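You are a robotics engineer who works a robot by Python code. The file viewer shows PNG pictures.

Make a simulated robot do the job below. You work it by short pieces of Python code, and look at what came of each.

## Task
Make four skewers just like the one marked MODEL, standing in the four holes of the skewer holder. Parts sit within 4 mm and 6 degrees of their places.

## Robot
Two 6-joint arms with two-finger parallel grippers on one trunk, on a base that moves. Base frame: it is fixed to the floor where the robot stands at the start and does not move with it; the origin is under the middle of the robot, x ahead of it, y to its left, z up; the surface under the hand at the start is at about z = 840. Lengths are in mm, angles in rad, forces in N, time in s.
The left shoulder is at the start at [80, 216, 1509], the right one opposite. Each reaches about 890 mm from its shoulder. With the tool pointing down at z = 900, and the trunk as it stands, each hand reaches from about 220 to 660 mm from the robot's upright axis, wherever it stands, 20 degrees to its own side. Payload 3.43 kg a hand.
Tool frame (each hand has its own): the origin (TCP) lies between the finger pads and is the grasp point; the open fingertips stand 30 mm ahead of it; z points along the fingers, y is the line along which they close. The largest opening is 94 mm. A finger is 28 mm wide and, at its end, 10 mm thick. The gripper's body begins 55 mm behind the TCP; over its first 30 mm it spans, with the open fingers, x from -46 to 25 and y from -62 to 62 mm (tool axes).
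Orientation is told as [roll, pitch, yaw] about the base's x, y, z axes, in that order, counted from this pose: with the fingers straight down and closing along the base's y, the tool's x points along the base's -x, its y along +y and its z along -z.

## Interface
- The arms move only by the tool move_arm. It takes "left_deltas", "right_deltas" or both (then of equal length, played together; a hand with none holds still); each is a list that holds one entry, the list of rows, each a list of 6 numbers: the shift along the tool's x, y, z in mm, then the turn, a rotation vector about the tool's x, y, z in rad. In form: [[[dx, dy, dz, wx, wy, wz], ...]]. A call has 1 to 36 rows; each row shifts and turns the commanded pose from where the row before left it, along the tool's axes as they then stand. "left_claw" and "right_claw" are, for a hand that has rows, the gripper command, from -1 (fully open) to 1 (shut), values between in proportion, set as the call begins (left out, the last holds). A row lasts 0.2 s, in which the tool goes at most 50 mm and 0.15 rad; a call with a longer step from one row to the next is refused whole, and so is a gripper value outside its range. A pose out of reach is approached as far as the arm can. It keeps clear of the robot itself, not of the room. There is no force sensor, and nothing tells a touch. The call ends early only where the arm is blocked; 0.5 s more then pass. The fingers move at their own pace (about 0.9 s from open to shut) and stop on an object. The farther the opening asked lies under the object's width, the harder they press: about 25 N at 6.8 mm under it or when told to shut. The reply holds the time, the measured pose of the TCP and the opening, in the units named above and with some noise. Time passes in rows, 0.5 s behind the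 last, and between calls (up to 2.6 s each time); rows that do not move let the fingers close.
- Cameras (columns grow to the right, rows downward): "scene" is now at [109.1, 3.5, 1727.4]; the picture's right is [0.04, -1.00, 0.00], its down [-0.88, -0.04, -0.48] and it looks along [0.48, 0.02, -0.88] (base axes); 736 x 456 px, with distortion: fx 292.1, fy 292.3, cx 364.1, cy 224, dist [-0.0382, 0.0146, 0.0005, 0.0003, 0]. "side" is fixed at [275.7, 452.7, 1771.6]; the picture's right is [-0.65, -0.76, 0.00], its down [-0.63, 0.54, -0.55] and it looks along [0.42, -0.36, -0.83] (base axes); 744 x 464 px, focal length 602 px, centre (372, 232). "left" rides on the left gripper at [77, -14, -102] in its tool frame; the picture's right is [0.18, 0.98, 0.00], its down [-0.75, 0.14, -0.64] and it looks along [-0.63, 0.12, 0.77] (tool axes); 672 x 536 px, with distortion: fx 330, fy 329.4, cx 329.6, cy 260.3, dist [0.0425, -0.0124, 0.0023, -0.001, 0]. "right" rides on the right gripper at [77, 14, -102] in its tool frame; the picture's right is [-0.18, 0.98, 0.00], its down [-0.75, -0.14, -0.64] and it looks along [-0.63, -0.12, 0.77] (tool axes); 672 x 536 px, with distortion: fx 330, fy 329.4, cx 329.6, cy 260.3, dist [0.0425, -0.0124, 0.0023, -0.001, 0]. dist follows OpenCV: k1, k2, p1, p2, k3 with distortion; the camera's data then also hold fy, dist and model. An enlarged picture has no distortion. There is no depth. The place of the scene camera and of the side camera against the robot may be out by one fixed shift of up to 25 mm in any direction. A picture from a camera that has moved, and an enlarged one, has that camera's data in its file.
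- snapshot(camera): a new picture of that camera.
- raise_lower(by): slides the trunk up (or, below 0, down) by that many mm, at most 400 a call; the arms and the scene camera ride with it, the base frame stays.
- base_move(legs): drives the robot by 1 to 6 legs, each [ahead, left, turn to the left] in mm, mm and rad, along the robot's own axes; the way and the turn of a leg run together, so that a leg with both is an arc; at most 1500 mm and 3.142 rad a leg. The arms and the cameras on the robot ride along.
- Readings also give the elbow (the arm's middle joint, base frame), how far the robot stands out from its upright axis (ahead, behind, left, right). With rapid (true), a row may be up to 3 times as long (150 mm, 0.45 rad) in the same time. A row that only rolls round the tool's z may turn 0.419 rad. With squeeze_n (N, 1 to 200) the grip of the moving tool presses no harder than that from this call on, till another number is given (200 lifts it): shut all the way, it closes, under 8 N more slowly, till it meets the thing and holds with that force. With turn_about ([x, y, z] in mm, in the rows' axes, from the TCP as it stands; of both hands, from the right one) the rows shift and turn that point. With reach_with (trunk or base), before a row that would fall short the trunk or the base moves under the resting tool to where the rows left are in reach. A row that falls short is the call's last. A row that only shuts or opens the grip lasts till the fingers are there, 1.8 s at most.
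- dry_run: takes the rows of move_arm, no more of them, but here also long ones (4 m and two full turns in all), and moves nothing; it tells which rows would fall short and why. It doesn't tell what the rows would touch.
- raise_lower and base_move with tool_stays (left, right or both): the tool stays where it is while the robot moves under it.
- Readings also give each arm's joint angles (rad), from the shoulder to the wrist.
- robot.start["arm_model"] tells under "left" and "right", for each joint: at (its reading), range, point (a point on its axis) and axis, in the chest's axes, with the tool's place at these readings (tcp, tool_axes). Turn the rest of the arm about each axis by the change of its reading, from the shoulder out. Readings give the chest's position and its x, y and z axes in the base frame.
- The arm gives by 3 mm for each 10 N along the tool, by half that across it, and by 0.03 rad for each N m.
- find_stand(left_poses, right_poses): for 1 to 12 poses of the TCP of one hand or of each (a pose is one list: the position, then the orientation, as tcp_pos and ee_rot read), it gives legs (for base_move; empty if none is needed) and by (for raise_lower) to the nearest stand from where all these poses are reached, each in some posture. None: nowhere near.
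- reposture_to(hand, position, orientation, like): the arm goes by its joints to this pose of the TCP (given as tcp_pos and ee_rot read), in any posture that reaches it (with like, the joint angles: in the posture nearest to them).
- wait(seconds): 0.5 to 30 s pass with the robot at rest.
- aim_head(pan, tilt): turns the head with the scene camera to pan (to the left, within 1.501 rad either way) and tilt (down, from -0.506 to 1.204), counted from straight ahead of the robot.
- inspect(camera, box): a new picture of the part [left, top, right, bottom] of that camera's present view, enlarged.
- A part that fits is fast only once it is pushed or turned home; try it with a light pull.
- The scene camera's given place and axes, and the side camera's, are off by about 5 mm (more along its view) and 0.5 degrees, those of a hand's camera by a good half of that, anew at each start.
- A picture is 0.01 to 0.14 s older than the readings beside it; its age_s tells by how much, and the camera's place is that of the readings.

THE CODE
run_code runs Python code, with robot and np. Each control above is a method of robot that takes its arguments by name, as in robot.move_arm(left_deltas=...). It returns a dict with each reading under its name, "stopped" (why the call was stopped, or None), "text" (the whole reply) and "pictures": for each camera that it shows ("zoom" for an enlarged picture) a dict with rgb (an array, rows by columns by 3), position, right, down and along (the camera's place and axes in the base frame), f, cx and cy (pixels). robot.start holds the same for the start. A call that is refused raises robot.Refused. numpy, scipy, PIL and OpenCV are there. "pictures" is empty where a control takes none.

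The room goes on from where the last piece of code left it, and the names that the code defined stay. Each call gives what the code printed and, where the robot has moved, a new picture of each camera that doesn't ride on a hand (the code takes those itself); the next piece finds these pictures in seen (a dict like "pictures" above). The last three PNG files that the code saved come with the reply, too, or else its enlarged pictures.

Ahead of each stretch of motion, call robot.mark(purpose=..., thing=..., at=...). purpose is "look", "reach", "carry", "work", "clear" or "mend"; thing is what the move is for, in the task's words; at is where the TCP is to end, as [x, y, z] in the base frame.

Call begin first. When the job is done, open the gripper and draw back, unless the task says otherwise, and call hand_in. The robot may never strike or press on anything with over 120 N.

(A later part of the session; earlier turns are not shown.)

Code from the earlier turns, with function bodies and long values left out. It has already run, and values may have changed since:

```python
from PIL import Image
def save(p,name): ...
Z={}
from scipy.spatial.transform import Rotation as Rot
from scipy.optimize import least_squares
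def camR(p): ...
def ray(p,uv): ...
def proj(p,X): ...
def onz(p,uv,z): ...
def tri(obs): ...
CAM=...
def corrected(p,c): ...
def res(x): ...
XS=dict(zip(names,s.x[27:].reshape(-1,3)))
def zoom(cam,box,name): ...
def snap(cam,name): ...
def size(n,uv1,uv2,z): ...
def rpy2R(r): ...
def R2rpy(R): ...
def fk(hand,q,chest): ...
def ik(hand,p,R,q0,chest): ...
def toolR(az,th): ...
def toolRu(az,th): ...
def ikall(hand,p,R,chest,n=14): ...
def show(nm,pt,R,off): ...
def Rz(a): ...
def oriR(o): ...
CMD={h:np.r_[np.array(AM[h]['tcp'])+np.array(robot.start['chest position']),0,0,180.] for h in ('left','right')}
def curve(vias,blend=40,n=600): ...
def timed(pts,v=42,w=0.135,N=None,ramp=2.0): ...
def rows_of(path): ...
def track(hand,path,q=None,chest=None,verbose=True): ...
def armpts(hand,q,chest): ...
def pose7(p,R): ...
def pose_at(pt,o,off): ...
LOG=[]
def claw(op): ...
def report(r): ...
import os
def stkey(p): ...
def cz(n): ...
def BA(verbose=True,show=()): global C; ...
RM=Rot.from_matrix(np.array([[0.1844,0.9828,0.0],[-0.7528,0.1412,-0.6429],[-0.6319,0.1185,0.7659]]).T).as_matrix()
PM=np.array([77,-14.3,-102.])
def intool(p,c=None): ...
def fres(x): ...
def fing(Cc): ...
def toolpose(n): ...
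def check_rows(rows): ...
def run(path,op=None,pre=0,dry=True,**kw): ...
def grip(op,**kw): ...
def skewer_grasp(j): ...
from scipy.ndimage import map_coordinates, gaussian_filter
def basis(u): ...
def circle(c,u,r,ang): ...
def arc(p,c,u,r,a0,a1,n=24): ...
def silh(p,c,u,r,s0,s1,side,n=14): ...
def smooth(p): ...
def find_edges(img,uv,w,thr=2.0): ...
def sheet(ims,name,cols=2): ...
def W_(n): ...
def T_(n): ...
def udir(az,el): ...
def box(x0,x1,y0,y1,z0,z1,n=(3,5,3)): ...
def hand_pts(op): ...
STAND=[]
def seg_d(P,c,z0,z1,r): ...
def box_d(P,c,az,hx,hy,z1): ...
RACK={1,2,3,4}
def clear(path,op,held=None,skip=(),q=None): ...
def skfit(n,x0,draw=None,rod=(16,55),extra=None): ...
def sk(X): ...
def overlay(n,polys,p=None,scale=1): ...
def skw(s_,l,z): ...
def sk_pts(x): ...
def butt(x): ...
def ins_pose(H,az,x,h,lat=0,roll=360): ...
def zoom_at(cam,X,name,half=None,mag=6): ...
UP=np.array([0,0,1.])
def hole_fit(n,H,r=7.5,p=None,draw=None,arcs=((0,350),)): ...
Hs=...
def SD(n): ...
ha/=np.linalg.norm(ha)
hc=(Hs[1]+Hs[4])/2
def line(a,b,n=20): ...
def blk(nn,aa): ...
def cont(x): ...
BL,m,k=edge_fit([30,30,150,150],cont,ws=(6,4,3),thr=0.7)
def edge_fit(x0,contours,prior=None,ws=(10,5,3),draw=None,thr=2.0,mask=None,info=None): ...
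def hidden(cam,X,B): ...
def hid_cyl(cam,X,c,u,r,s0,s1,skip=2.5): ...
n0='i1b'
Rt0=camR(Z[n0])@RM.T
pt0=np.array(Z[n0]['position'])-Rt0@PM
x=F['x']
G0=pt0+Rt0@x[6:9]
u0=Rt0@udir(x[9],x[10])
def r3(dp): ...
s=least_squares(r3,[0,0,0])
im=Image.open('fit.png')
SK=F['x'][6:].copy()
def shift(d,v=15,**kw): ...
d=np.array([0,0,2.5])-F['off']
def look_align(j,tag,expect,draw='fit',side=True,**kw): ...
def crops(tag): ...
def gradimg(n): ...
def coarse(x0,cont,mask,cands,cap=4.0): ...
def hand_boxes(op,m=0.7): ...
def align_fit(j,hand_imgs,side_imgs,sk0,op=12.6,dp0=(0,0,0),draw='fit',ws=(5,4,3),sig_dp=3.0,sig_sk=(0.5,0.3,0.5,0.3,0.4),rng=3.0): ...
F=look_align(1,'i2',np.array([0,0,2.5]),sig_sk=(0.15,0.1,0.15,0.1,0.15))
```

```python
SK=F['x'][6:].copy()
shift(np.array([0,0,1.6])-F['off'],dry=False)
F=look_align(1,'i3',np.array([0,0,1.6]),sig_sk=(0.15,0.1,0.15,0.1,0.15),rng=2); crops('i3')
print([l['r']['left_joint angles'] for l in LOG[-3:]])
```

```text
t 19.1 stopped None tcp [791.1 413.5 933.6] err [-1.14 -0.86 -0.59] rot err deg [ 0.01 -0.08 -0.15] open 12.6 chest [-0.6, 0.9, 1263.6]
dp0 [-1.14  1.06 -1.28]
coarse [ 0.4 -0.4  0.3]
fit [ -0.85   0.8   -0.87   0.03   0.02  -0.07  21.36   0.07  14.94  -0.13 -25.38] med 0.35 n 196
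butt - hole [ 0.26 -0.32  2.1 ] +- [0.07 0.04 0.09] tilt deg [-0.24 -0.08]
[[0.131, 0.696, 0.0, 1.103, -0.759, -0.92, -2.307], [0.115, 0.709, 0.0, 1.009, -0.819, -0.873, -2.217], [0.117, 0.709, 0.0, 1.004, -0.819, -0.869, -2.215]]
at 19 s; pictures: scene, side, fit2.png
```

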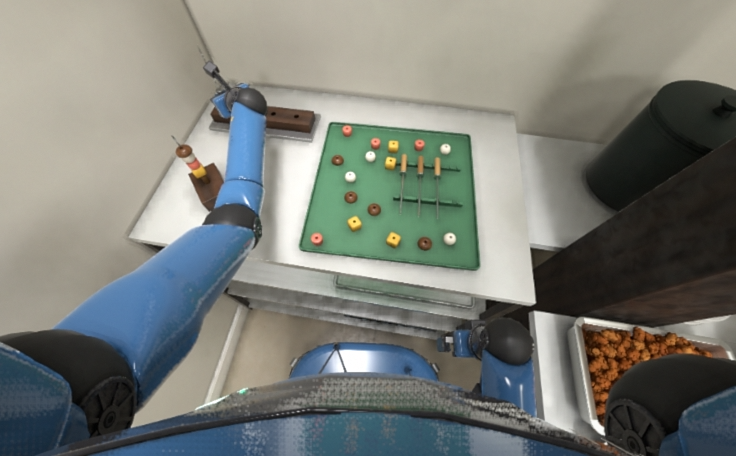

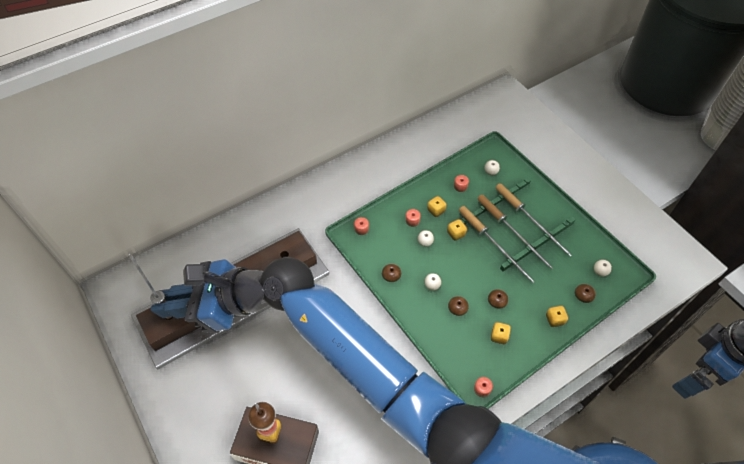

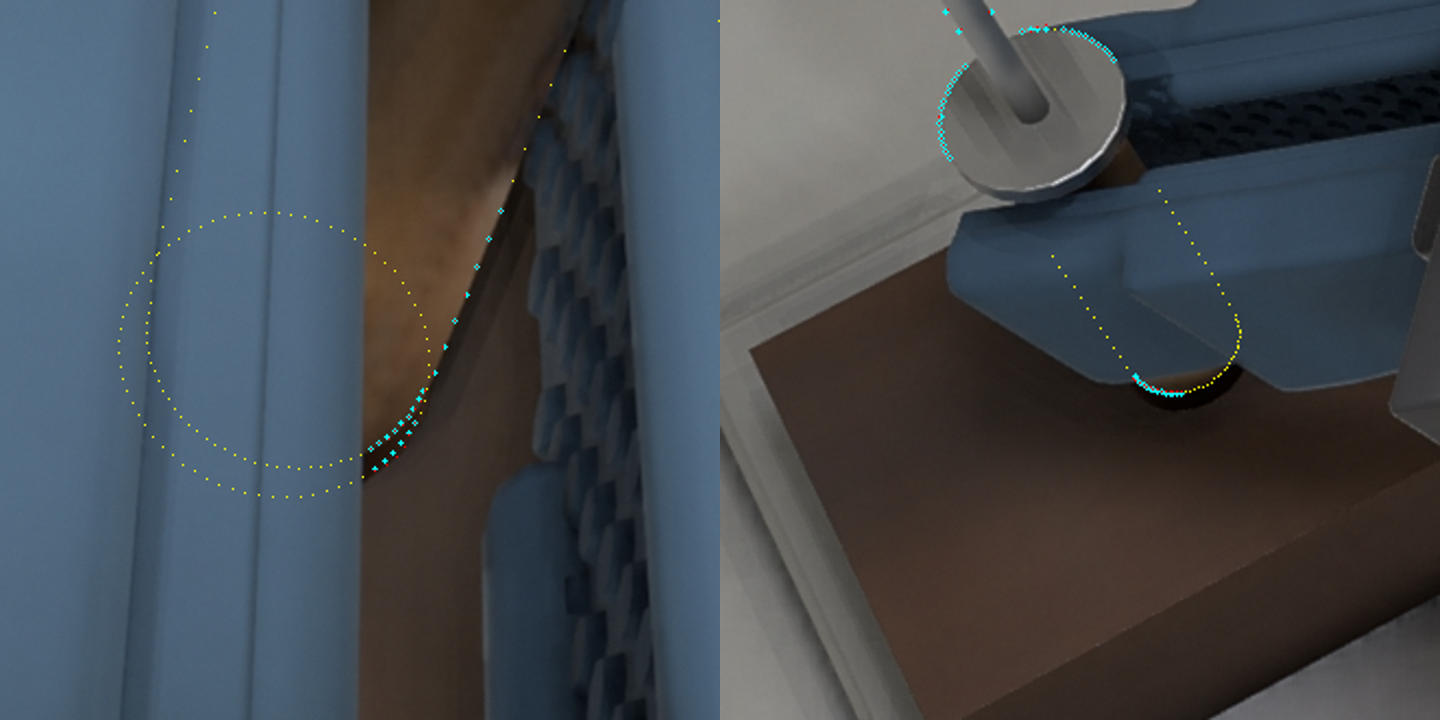

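```python
robot.mark(purpose='carry',thing='skewer',at=[float(x) for x in CMD['left'][:3]+[0,0,-23]])
c0=CMD['left']; run(np.array([c0,c0+[-0.25,0.35,-1,0,0,0],c0+[-0.25,0.35,-4,0,0,0],c0+[-0.25,0.35,-6.5,0,0,0]]),dry=False)
F=look_align(1,'i4',np.array([0,0,-4.3]),sig_sk=(0.5,0.1,0.5,0.1,0.5),rng=2); crops('i4')
```

```text
t 20.1 stopped None tcp [791.5 413.8 926.5] err [-0.49 -0.91 -1.19] rot err deg [-0.01 -0.09 -0.2 ] open 12.6 chest [-0.6, 0.9, 1263.6]
dp0 [-0.18 -1.85 -0.15]
coarse [-0.4 -0.2 -0. ]
fit [ -0.45  -1.82  -0.82  -0.01   0.23  -0.06  21.47   0.03  14.72  -0.09 -25.32] med 0.33 n 217
butt - hole [-0.51 -0.12 -4.7 ] +- [0.09 0.05 0.1 ] tilt deg [-0.07 -0.06]
at 20 s; pictures: scene, side, fit2.png
```

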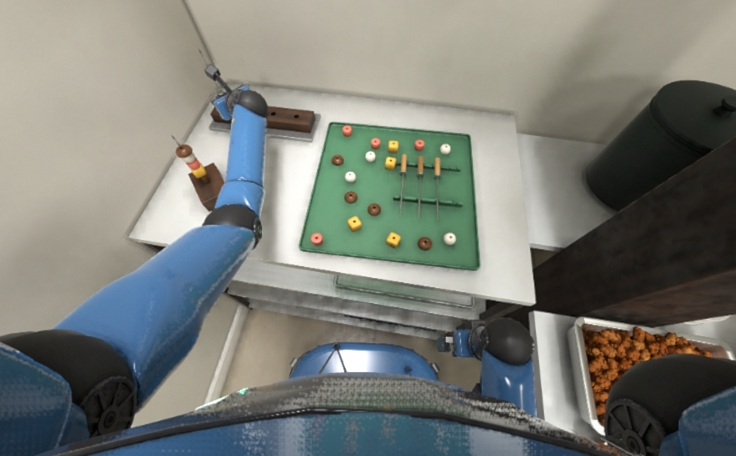

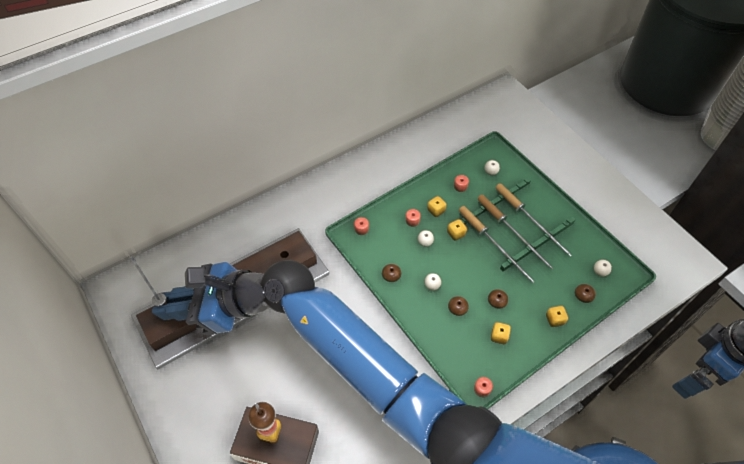

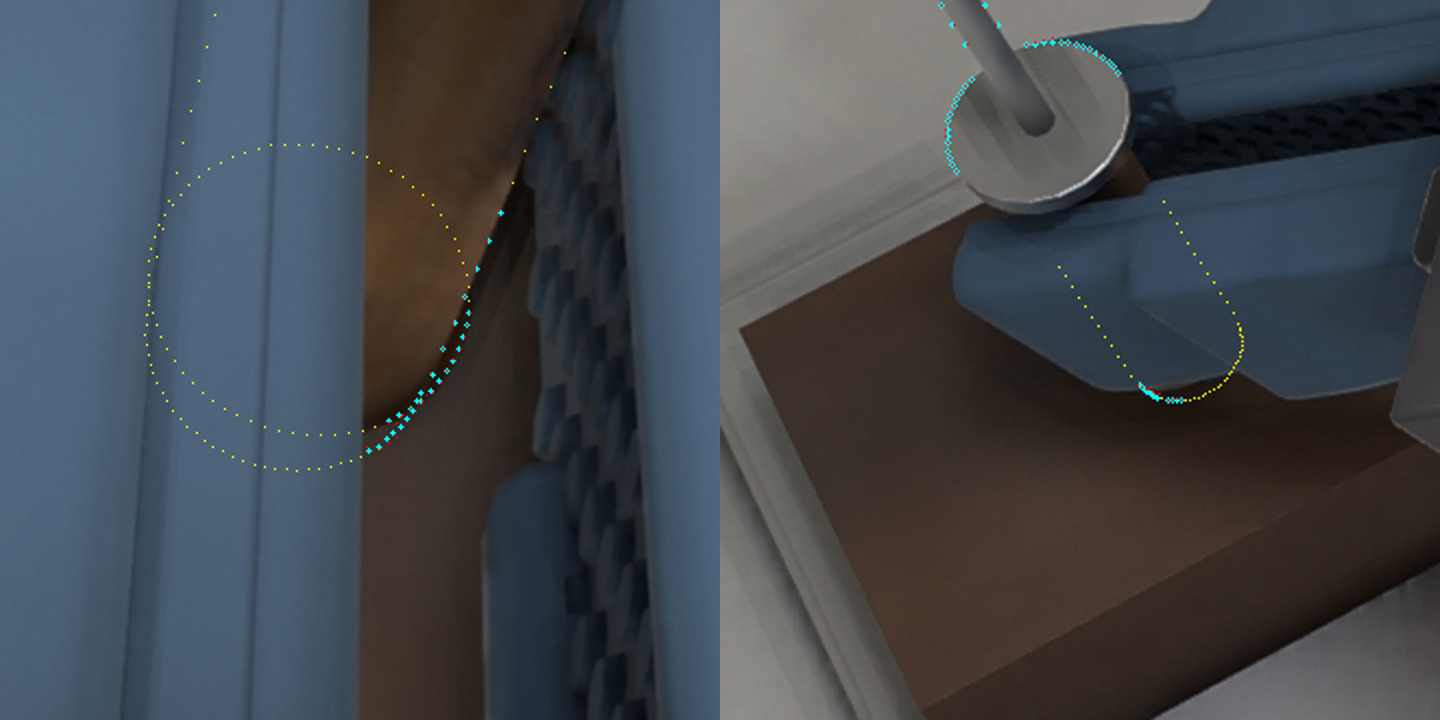

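```python
shift(np.array([0.2,0,-16.0]),v=10,dry=False)
zoom_at('side',Hs[1]+[0,0,60],'j0')
robot.mark(purpose='clear',thing='skewer',at=[float(x) for x in CMD['left'][:3]])
grip(28)
zoom_at('side',Hs[1]+[0,0,60],'j1'); zoom('left',[250,100,430,330],'j2')
sheet([Image.fromarray(Z[n]['rgb']) for n in ('j0','j1')],'fit2')
```

```text
t 21.2 stopped None tcp [790.9 415.  911.4] err [-1.29  0.29 -0.29] rot err deg [ 0.02 -0.06 -0.04] open 12.6 chest [-0.6, 0.8, 1263.6]
t 22.0 stopped None tcp [790.7 414.3 910.3] err [-1.49 -0.41 -1.39] rot err deg [-0.01 -0.09 -0.14] open 27.6 chest [-0.7, 0.8, 1263.6]
at 22 s; pictures: scene, side, j2.png, fit2.png
```

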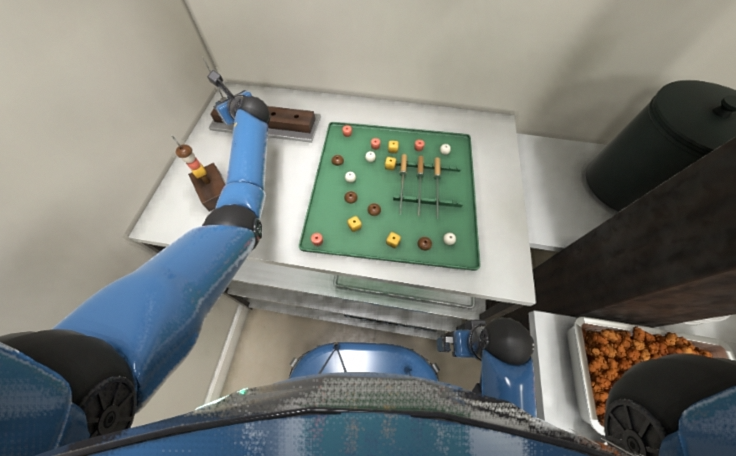

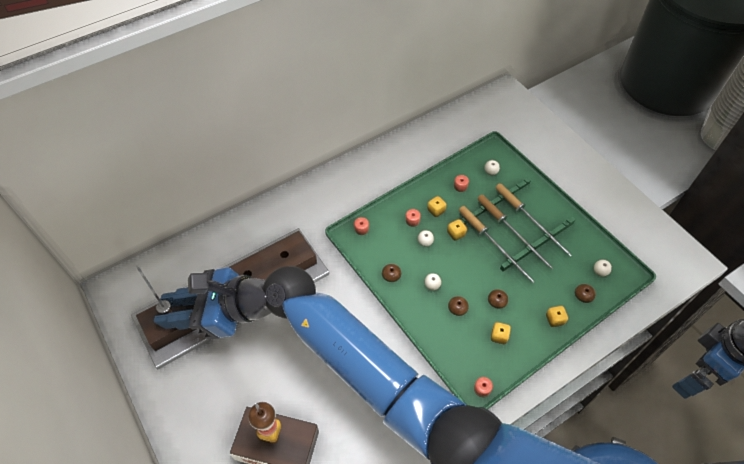

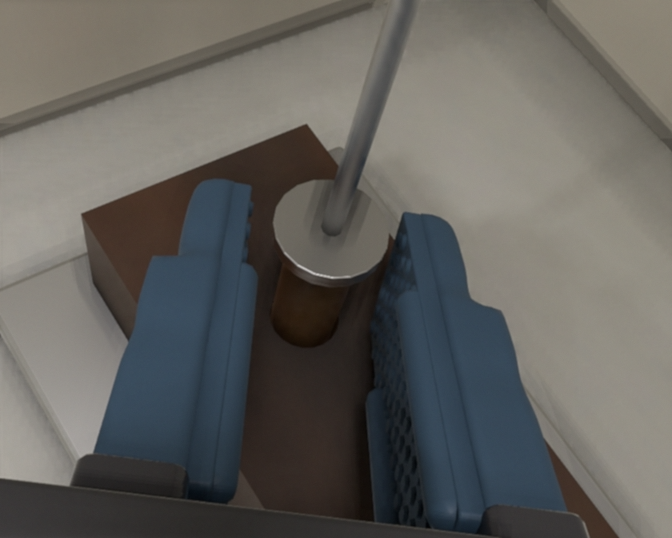

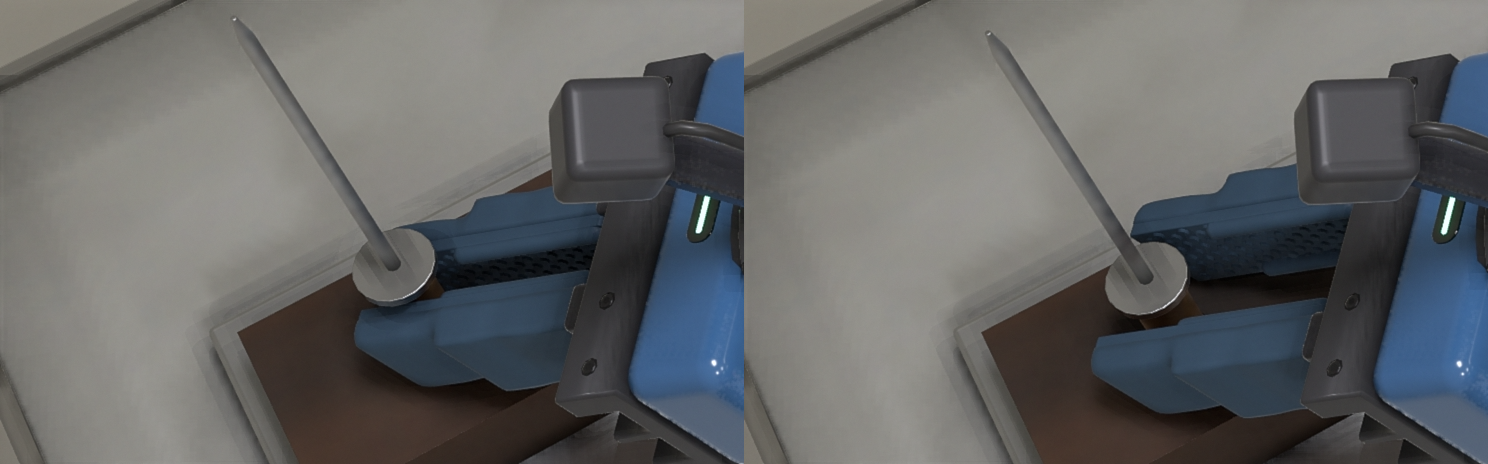

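```python
def on_axis(p,uv,xy):
    o,d=ray(p,uv); t=np.dot(xy[:2]-o[:2],d[:2])/np.dot(d[:2],d[:2]); return o+t*d
print('guard',on_axis(SD('j1'),(1146.5-744,277.5),Hs[1]),'tip',on_axis(SD('j1'),(989-744,33),Hs[1]),'before',on_axis(SD('j0'),(393.5,263.5),Hs[1]),on_axis(SD('j0'),(234.5,18),Hs[1]))
STAND.append((Hs[1][0],Hs[1][1],914)); RACK.discard(4)
GR4=np.array([601.83,-220.25,884.92,-4.9,25,180])
def sk_grasp(j): return GR4+np.r_[(XS['G%d'%j]-XS['G4'])[:2],0,0,0,0]
c0=CMD['left']; tg=sk_grasp(3); back=-oriR(c0[3:])[:,2]
pl=curve([c0,c0+np.r_[45*back+[0,0,8],0,0,0],tg+[0,0,62,0,0,0],tg],blend=[22,22])
path=timed(pl); Q=clear(path,28); print(robot.dry_run(left_deltas=[rows_of(path)])['text']); print(path[-6:])
```

```text
guard [807.96 430.74 914.06] tip [ 807.95  430.44 1041.02] before [807.96 430.71 922.19] [ 807.95  430.57 1048.04]
left rows 26 ik err 0.02 limit margin [1.15 1.41 0.88 1.99 0.36 0.77] max dq 0.17 end [-0.72  0.73  1.12 -0.25 -1.49  0.61]
{'hand/sk0': (3, 0.0), 'hand/holder': (6, 0.0), 'hand/tray': (8, 26.0), 'hand/Y2': (35, 18.3), 'hand/W2': (36, 16.7)}
every row is in reach
[[ 626.95  -99.16  945.82    1.87   30.4   204.42]
 [ 619.3  -126.36  946.22   -0.55   28.47  195.7 ]
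 [ 611.6  -153.7   946.02   -2.98   26.53  186.93]
 [ 605.53 -175.3   925.53   -4.9    25.    180.  ]
 [ 605.53 -175.31  895.08   -4.9    25.    180.  ]
 [ 605.53 -175.31  884.92   -4.9    25.    180.  ]]
at 22 s; pictures: scene, side
```

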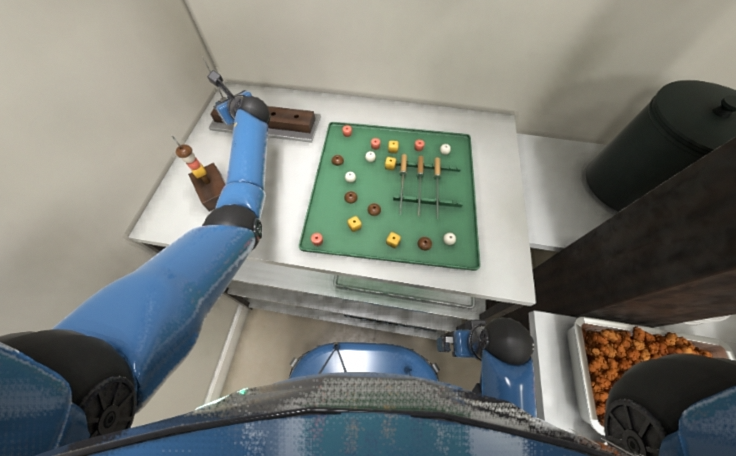

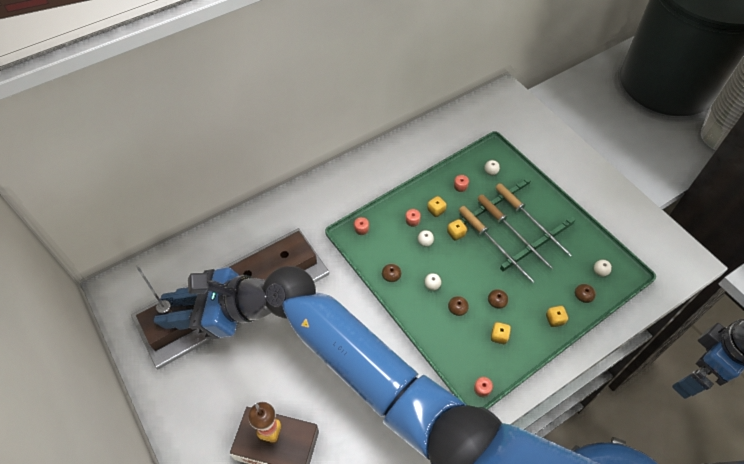

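```python
def timed(pts,v=44,w=0.14,N=None,ramp=1.5,slow=(0,0),vs=17):
    "slow: way in mm at the start and at the end that is gone at about vs mm a row"
    Rs=[oriR(p[3:]) for p in pts]; dl=np.linalg.norm(np.diff(pts[:,:3],axis=0),axis=1); sl=np.cumsum(dl)-dl/2; Lt=dl.sum()
    vv=np.full(len(dl),float(v))
    if slow[0]: vv=np.minimum(vv,vs+0.6*np.clip(sl-slow[0],0,None))
    if slow[1]: vv=np.minimum(vv,vs+0.6*np.clip(Lt-sl-slow[1],0,None))
    a=np.array([Rot.from_matrix(Rs[i].T@Rs[i+1]).magnitude() for i in range(len(pts)-1)])/w
    s=np.r_[0,np.cumsum(((dl/vv)**6+a**6)**(1/6)+1e-9)]; L=s[-1]
    if N is None: N=max(1,int(np.ceil(L+min(ramp,L))))
    tt=np.linspace(0,N,400); rp=min(ramp,N/2); vel=np.minimum(1,np.minimum(tt,N-tt)/rp)+1e-6
    u=np.r_[0,np.cumsum((vel[1:]+vel[:-1])/2)]; u=u/u[-1]*L
    si=np.interp(np.arange(N+1),tt,u)
    return np.array([np.interp(si,s,pts[:,k]) for k in range(6)]).T
pl=curve([c0,c0+np.r_[45*back+[0,0,8],0,0,0],tg+[0,0,66,0,0,0],tg],blend=[20,24])
path=timed(pl,slow=(20,25)); Q=clear(path,28); print(path[:5],path[-6:])
robot.mark(purpose='clear',thing='skewer',at=[float(x) for x in path[4,:3]])
robot.mark(purpose='reach',thing='skewer',at=[float(x) for x in tg[:3]])
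run(path)
def rack_check(tag):
    zoom('left',[250,100,430,300],tag)
    def cont(x):
        G=x[:3]; u=udir(x[3],x[4]); p=T_(tag); out=[(p,arc(p,G,u,10.5,100,165,10)),(p,arc(p,G,u,10.5,195,260,10)),(p,arc(p,G-3*u,u,10.5,-35,35,12)),(p,arc(p,G-63.2*u,u,6.75,-50,70,18))]
        for sd in (-1,1): out+=[(p,silh(p,G,u,2.0,16,32,sd)),(p,silh(p,G,u,7.0,-58,-30,sd,8))]
        return out
    x0=np.array([21.5,0,14.7,0,-25.3]); g=np.arange(-3,3.01,0.3); cd=np.array(np.meshgrid(g,g,g)).reshape(3,-1).T
    x1,sc=coarse(x0,cont,None,np.c_[cd,np.zeros((len(cd),2))])
    x,m,k=edge_fit(x1,cont,prior=lambda x:(x[3:]-x0[3:])/0.3,ws=(5,3),draw='fit'); os.remove(tag+'.png')
    R=oriR(CMD['left'][3:]); d=R@(x[:3]-x0[:3]); print('skewer in tool',x,round(m,2),k,'move needed',d); return x,d
x,d=rack_check('g3')
```

```text
left rows 26 ik err 0.01 limit margin [1.15 1.4  0.88 1.99 0.35 0.77] max dq 0.17 end [-0.72  0.73  1.12 -0.25 -1.49  0.61]
{'hand/sk0': (3, 0.0), 'hand/holder': (6, 0.0), 'hand/tray': (8, 26.0), 'hand/Y2': (38, 17.7), 'hand/W2': (39, 16.7)}
[[792.19 414.71 911.69  45.    64.8  360.  ]
 [788.87 411.38 914.82  45.    64.8  360.  ]
 [779.72 402.24 923.45  45.    64.8  360.  ]
 [766.49 385.86 934.87  44.61  64.49 358.6 ]
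 [755.37 357.36 939.46  42.46  62.77 350.84]] [[ 619.39 -126.04  949.86   -0.52   28.49  195.8 ]
 [ 610.81 -156.53  948.98   -3.23   26.33  186.02]
 [ 605.53 -175.31  926.58   -4.9    25.    180.  ]
 [ 605.53 -175.31  906.09   -4.9    25.    180.  ]
 [ 605.53 -175.31  890.57   -4.9    25.    180.  ]
 [ 605.53 -175.31  884.92   -4.9    25.    180.  ]]
t 27.8 stopped None tcp [ 605.8 -175.9  883.3] err [ 0.27 -0.59 -1.62] rot err deg [ 0.11  0.01 -0.04] open 27.6 chest [-0.8, 0.6, 1263.6]
skewer in tool [ 22.62   1.38  14.17  -0.2  -25.31] 0.16 94 move needed [-1.11  1.48  0.01]
at 28 s; pictures: scene, side, fit.png
```

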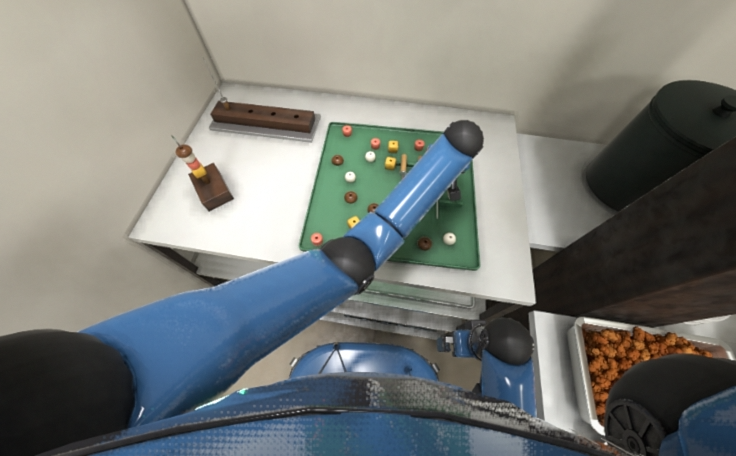

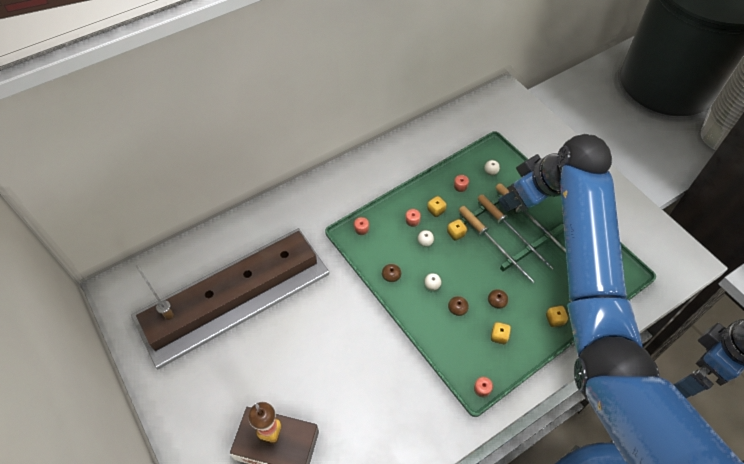

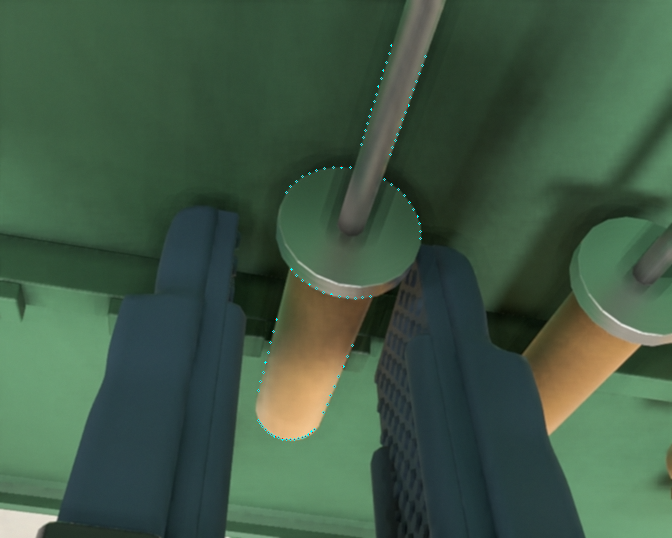

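```python
def close_with(d,**kw):
    c0=CMD['left']; c1=c0+np.r_[d,0,0,0]; return run(np.array([c0,c1,c1]),op=0,dry=False,**kw)
r=close_with(d+[0,0,0.3]); assert 11.5<r['left_opening']<14.5
zoom('left',[250,100,430,300],'c3'); os.remove('c3.png')
SK=np.array([21.4,0.05,15.0,-0.1,-25.3])
ERR=np.array([-1.0,0.6,-2.5])   # where the butt arrives against the command, from the first skewer
def carry_skewer(j,az,h=9,lat=3,roll=360,mid=(-12,-25,50)):
    c0=CMD['left']; o=[az,90+SK[4],roll]; R=oriR(o); want=np.array([0,0,h])-lat*R[:,1]
    tg=np.r_[Hs[j]+want-R@butt(SK)-ERR,o]
    pl=curve([c0,c0+[0,0,58,0,0,0],tg+np.r_[mid,0,0,0],tg],blend=[22,25]); path=timed(pl,slow=(12,20))
    clear(path,14,held=(sk_pts(SK),7)); return path,want
path,want=carry_skewer(2,45)
robot.mark(purpose='carry',thing='skewer',at=[float(x) for x in path[-1,:3]+[0,0,-30]])
run(path)
F=look_align(2,'k1',want,sig_sk=(0.5,0.15,0.5,0.15,0.3),rng=3.5); crops('k1'); print(want,F['per'])
```

```text
t 28.5 stopped None tcp [ 601.6 -174.4  884.9] err [-2.81 -0.57 -0.33] rot err deg [ 0.05  0.01 -0.06] open 12.7 chest [-0.9, 0.8, 1263.6]
left rows 26 ik err 0.01 limit margin [1.15 1.41 0.98 2.   0.36 0.75] max dq 0.17 end [-0.    0.67  1.11 -0.86 -1.   -2.17]
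{'held/holder': (5, 26.0), 'hand/tray': (8, 0.0), 'held/tray': (11, 0.0), 'held/W1': (28, 1.3), 'hand/holder': (36, 26.0), 'held/W4': (36, 0.0), 'held/B4': (43, 0.0)}
t 34.3 stopped None tcp [780.5 346.5 941.5] err [-1.12 -0.42 -0.41] rot err deg [ 0.16 -0.06  0.05] open 12.7 chest [-0.7, 0.8, 1263.6]
dp0 [-0.18  0.15 -2.41]
coarse [ 0.7  -0.3  -0.75]
fit [  0.01  -0.55  -1.73  -0.13   0.06  -0.05  20.84   0.02  15.84  -0.23 -25.29] med 0.28 n 210
butt - hole [-1.49  1.71  8.81] +- [0.06 0.03 0.09] tilt deg [-0.21  0.06]
[-2.12  2.12  9.  ] [('k1b', 9, -0.9), ('k1b', 19, 0.0), ('k1b', 1, -0.1), ('k1b', 7, 0.4), ('k1c', 14, -0.2), ('k1c', 14, -0.2), ('k1c', 10, -0.0), ('k1c', 18, 0.1), ('k1c', 2, -2.3), ('k1c', 2, 0.8), ('k1d', 3, -2.9), ('k1d', 5, 0.1), ('k1e', 2, -0.1), ('k1e', 22, -0.1), ('k1s', 14, -0.1), ('k1s', 14, 0.0), ('k1s', 23, -0.0), ('k1s', 15, -0.2), ('k1s', 1, 0.4), ('k1s', 15, 0.3)]
at 34 s; pictures: scene, side, fit2.png
```

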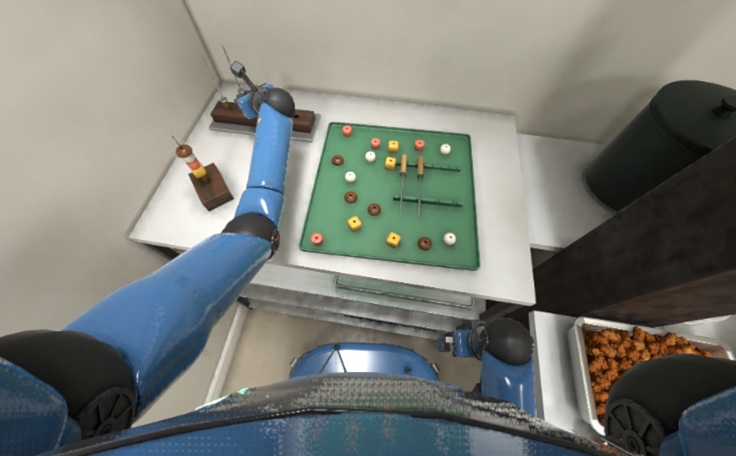

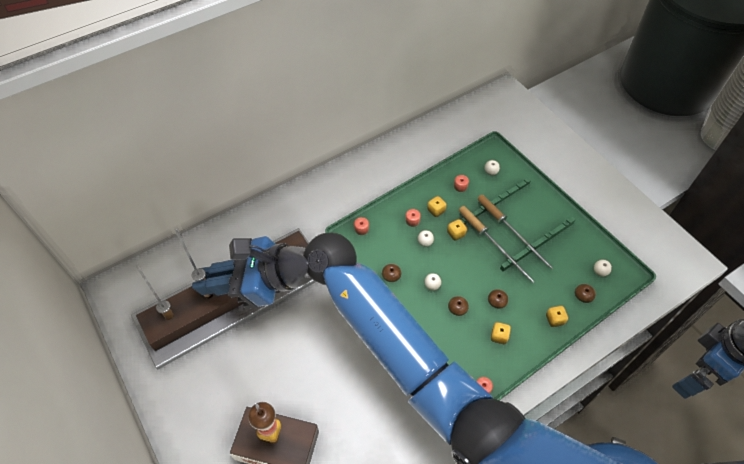

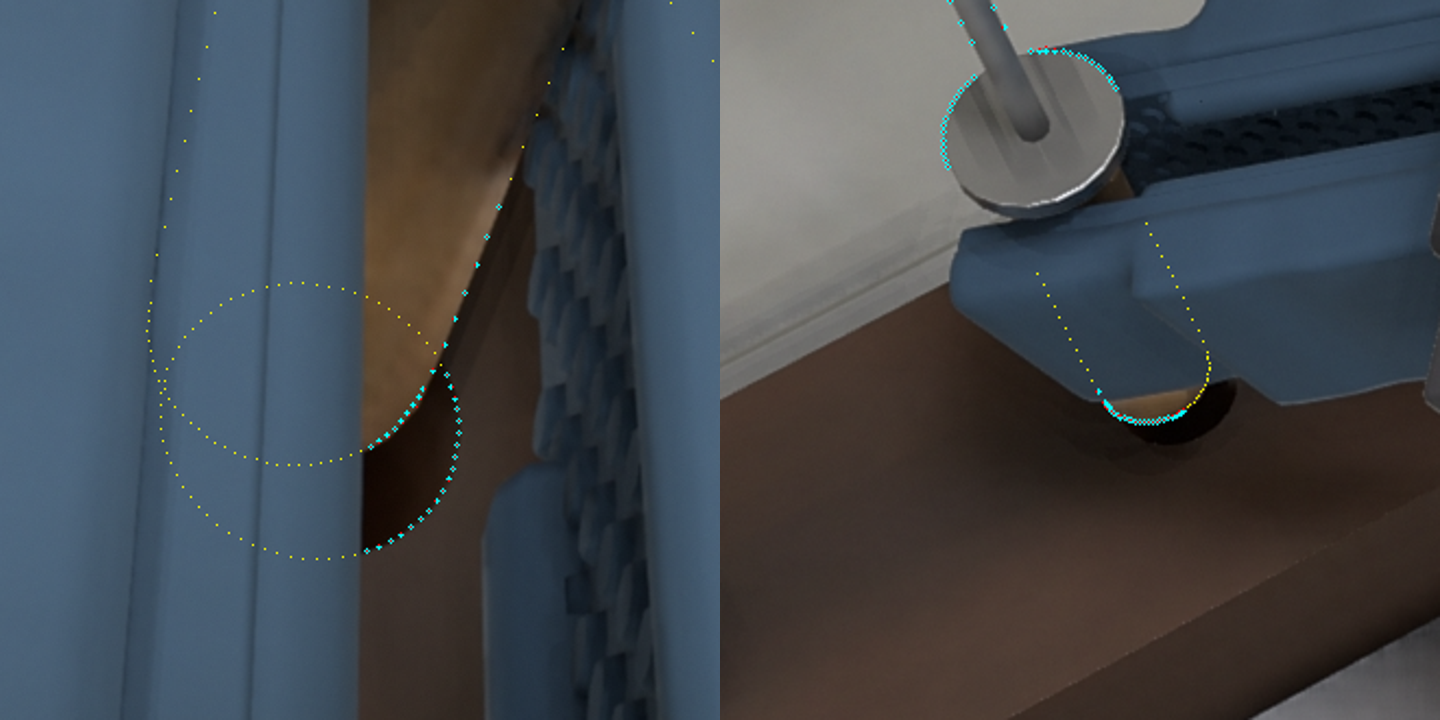

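```python
SK=F['x'][6:].copy()
shift(np.array([0,0,1.6])-F['off'],dry=False)
F=look_align(2,'k2',np.array([0,0,1.8]),sig_sk=(0.15,0.1,0.15,0.1,0.15),rng=2); crops('k2')
```

```text
t 35.1 stopped None tcp [783.  346.1 933.2] err [-0.11  0.88 -1.5 ] rot err deg [ 0.16 -0.06  0.17] open 12.7 chest [-0.5, 0.8, 1263.6]
dp0 [-0.31  0.25 -2.88]
coarse [ 0.4  0.4 -0.3]
fit [  0.     0.64  -2.8   -0.04   0.04  -0.04  20.92   0.02  15.63  -0.28 -25.38] med 0.32 n 204
butt - hole [0.31 0.32 2.04] +- [0.06 0.03 0.08] tilt deg [-0.3 -0. ]
at 35 s; pictures: scene, side, fit2.png
```

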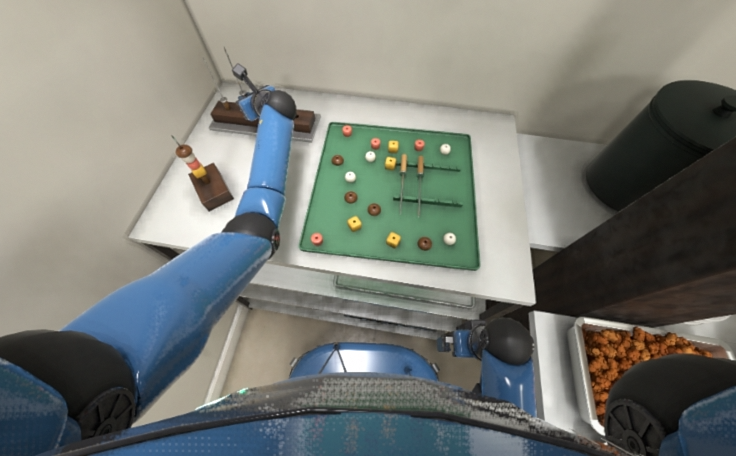

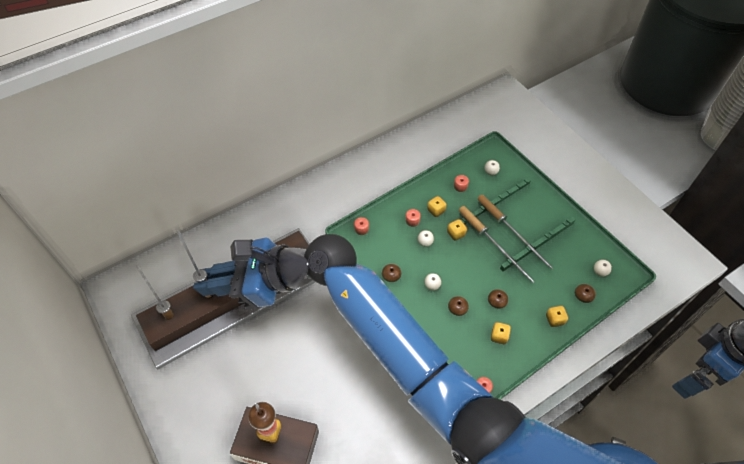

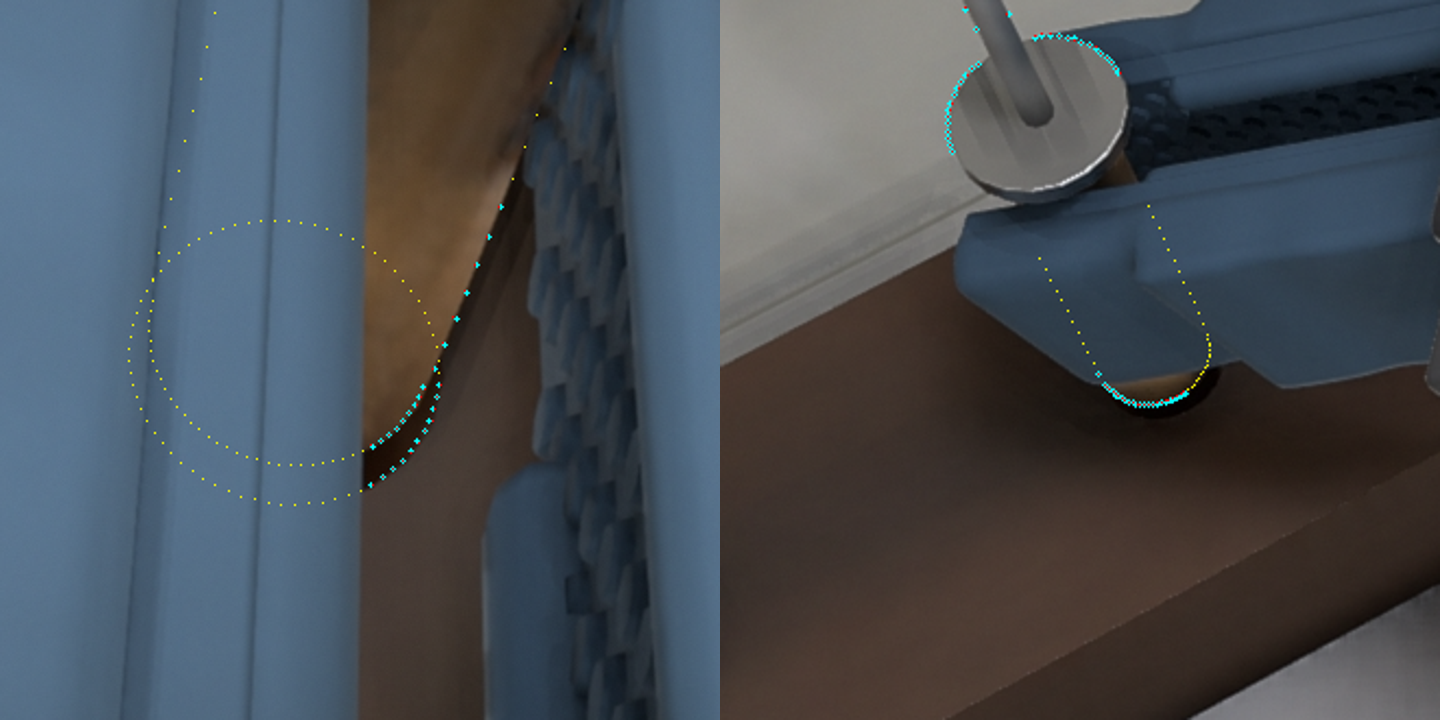

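```python
def enter(j,tag,F,bias=(0.2,0),**kw):
    c0=CMD['left']; dx,dy=-F['off'][:2]+bias; h=F['off'][2]; sk_before=F['x'][6:].copy()
    run(np.array([c0,c0+[dx,dy,-0.8,0,0,0],c0+[dx,dy,-h-1.5,0,0,0],c0+[dx,dy,-h-4.5,0,0,0]]),dry=False)
    F2=look_align(j,tag,np.array([0,0,-4.3]),sig_sk=(0.5,0.1,0.5,0.1,0.5),rng=2.5,**kw); crops(tag)
    ok=F2['off'][2]<-3 and np.hypot(*F2['off'][:2])<1.0 and np.linalg.norm(F2['x'][6:9]-sk_before[:3])<1.0
    print('entered',ok); return ok,F2
ok,F2=enter(2,'k3',F)
if ok:
    shift(np.array([0,0,-21.3-F2['off'][2]]),v=10,dry=False)
    robot.mark(purpose='clear',thing='skewer',at=[float(x) for x in CMD['left'][:3]])
    grip(28); zoom_at('side',Hs[2]+[0,0,70],'j1'); save(Z['j1'],'j1.png')
```

```text
t 36.2 stopped None tcp [782.  344.  925.9] err [-1.   -0.9  -2.26] rot err deg [ 0.13 -0.1   0.06] open 12.7 chest [-0.5, 0.8, 1263.6]
dp0 [ 0.95 -0.58 -0.65]
coarse [-0.3   0.5  -0.75]
fit [  0.62  -0.15  -1.57   0.08   0.39  -0.05  20.84   0.03  15.85  -0.14 -25.13] med 0.26 n 203
butt - hole [-0.51  0.38 -5.22] +- [0.07 0.04 0.09] tilt deg [0.3  0.02]
entered True
t 37.2 stopped None tcp [783.  345.1 911.2] err [ 0.    0.2  -0.88] rot err deg [ 0.16 -0.06  0.05] open 12.7 chest [-0.7, 0.8, 1263.6]
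t 38.0 stopped None tcp [782.6 345.2 912.2] err [-0.4   0.3   0.12] rot err deg [ 0.16 -0.06  0.17] open 27.8 chest [-0.7, 0.8, 1263.6]
at 38 s; pictures: scene, side, fit2.png, j1.png
```

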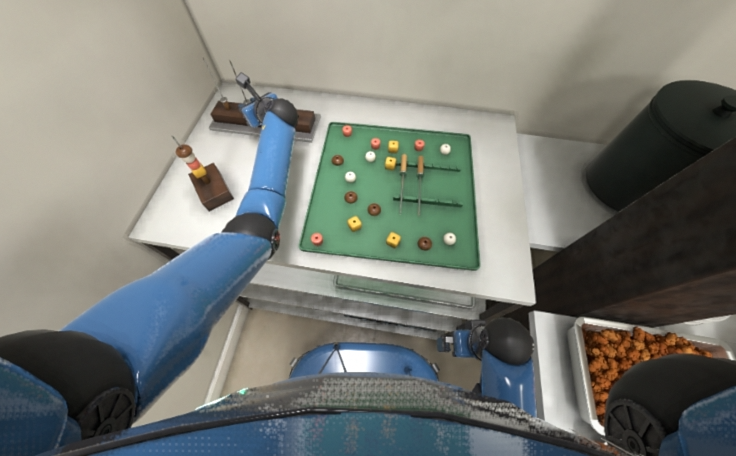

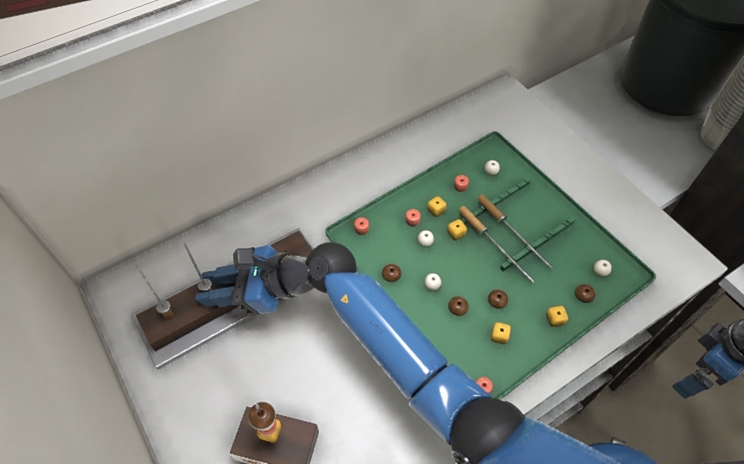

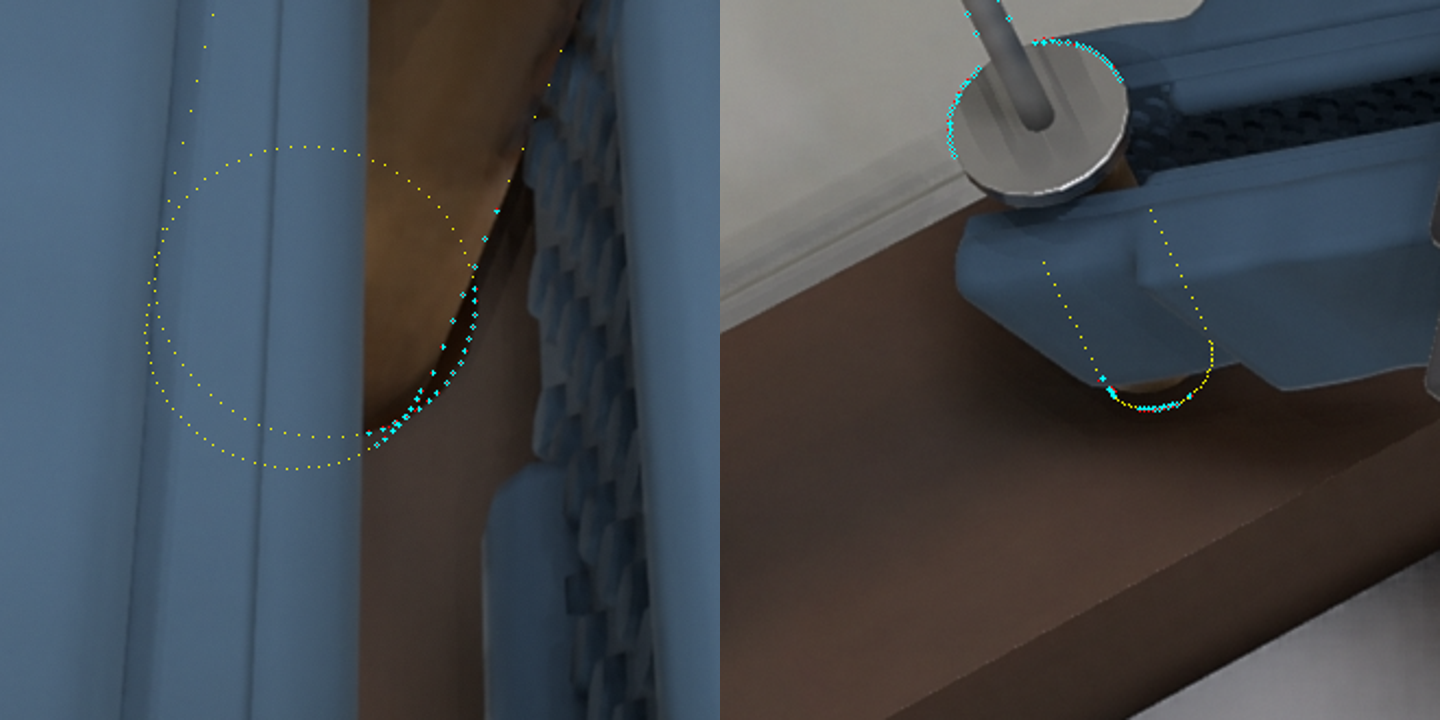

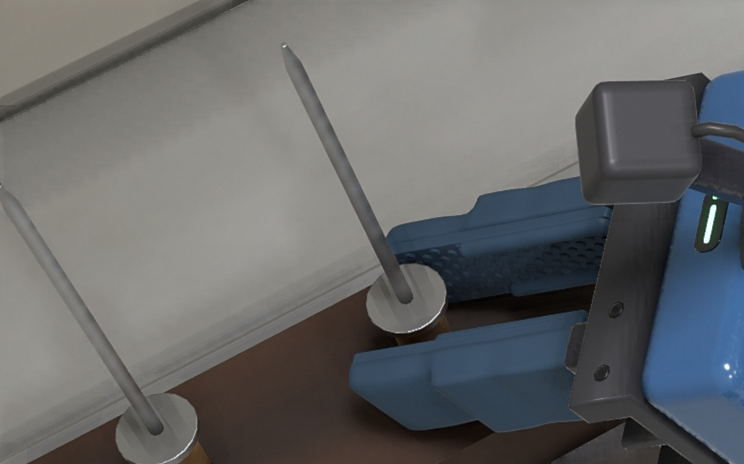

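```python
print('guard',on_axis(SD('j1'),(406.5,298.5),Hs[2]),'tip',on_axis(SD('j1'),(285,46),Hs[2]))
STAND.append((Hs[2][0],Hs[2][1],914)); RACK.discard(3)
def to_skewer(j,adj=(-1.2,1.2,0.2),op=28):
    c0=CMD['left']; tg=sk_grasp(j)+np.r_[adj,0,0,0]; back=-oriR(c0[3:])[:,2]
    pl=curve([c0,c0+np.r_[45*back+[0,0,8],0,0,0],tg+[0,0,66,0,0,0],tg],blend=[20,24])
    path=timed(pl,slow=(20,25)); clear(path,op); return path
path=to_skewer(2)
robot.mark(purpose='reach',thing='skewer',at=[float(x) for x in path[-1,:3]])
run(path)
x,d=rack_check('g2'); assert np.linalg.norm(d)<3.5
r=close_with(d); assert 11.5<r['left_opening']<14.5
SK=np.array([21.2,0.05,15.2,-0.15,-25.3]); ERR=np.array([-0.6,0.3,-2.5])
path,want=carry_skewer(3,42)
robot.mark(purpose='carry',thing='skewer',at=[float(x) for x in path[-1,:3]+[0,0,-30]])
run(path)
F=look_align(3,'k1',want,sig_sk=(0.5,0.15,0.5,0.15,0.3),rng=3.5); crops('k1'); print(want,F['per'])
```

```text
guard [798.81 360.83 913.51] tip [ 798.75  360.51 1039.67]
left rows 26 ik err 0.02 limit margin [1.22 1.48 0.96 1.95 0.31 0.84] max dq 0.16 end [-0.65  0.64  1.28 -0.23 -1.55  0.53]
{'hand/sk1': (3, 0.0), 'hand/holder': (7, 0.0), 'hand/tray': (8, 26.0), 'hand/Y2': (29, 26.0), 'hand/sk0': (39, 0.0), 'hand/W2': (39, 16.3)}
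t 43.9 stopped None tcp [ 608.9 -129.4  882.9] err [ 0.69 -0.13 -2.22] rot err deg [-0.01 -0.1  -0.14] open 27.8 chest [-0.8, 0.8, 1263.6]
skewer in tool [ 22.09  -0.9   14.33  -0.14 -25.28] 0.18 94 move needed [-0.77 -0.84  0.08]
t 44.6 stopped None tcp [ 606.5 -131.3  883.6] err [-0.94 -1.19 -1.6 ] rot err deg [-0.01 -0.1  -0.14] open 12.8 chest [-0.8, 0.7, 1263.6]
left rows 26 ik err 0.01 limit margin [1.21 1.48 0.98 1.98 0.33 0.77] max dq 0.16 end [-0.11  0.62  1.19 -0.88 -1.07 -2.16]
{'held/holder': (5, 26.0), 'hand/tray': (8, 0.0), 'held/tray': (11, 0.0), 'held/R3': (27, 0.0), 'hand/holder': (37, 26.0), 'hand/Y2': (37, 0.0), 'held/B4': (41, 0.0)}
t 50.3 stopped None tcp [769.8 278.4 940.9] err [-1.59 -0.11 -1.28] rot err deg [-0.04 -0.25  0.13] open 12.8 chest [-0.7, 0.9, 1263.6]
dp0 [ 2.34 -1.82 -1.04]
coarse [-0.9  -0.5  -1.05]
fit [  1.33  -2.3   -1.77   0.08  -0.4   -0.02  20.5    0.3   15.8   -0.05 -24.98] med 0.23 n 198
butt - hole [-3.    1.57  7.38] +- [0.07 0.03 0.11] tilt deg [-0.31  0.18]
[-2.01  2.23  9.  ] [('k1b', 8, -2.6), ('k1b', 14, -1.1), ('k1b', 2, -0.0), ('k1b', 7, 0.1), ('k1c', 3, 2.2), ('k1c', 7, 0.3), ('k1c', 10, 0.3), ('k1c', 19, 0.1), ('k1c', 2, -0.7), ('k1c', 2, 0.8), ('k1d', 5, -1.6), ('k1d', 5, 1.2), ('k1e', 1, -2.1), ('k1e', 22, 0.0), ('k1f', 7, 0.3), ('k1s', 12, -0.1), ('k1s', 14, 0.1), ('k1s', 26, -0.1), ('k1s', 15, -0.1), ('k1s', 2, 0.7), ('k1s', 15, 0.1)]
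at 50 s; pictures: scene, side, fit2.png
```

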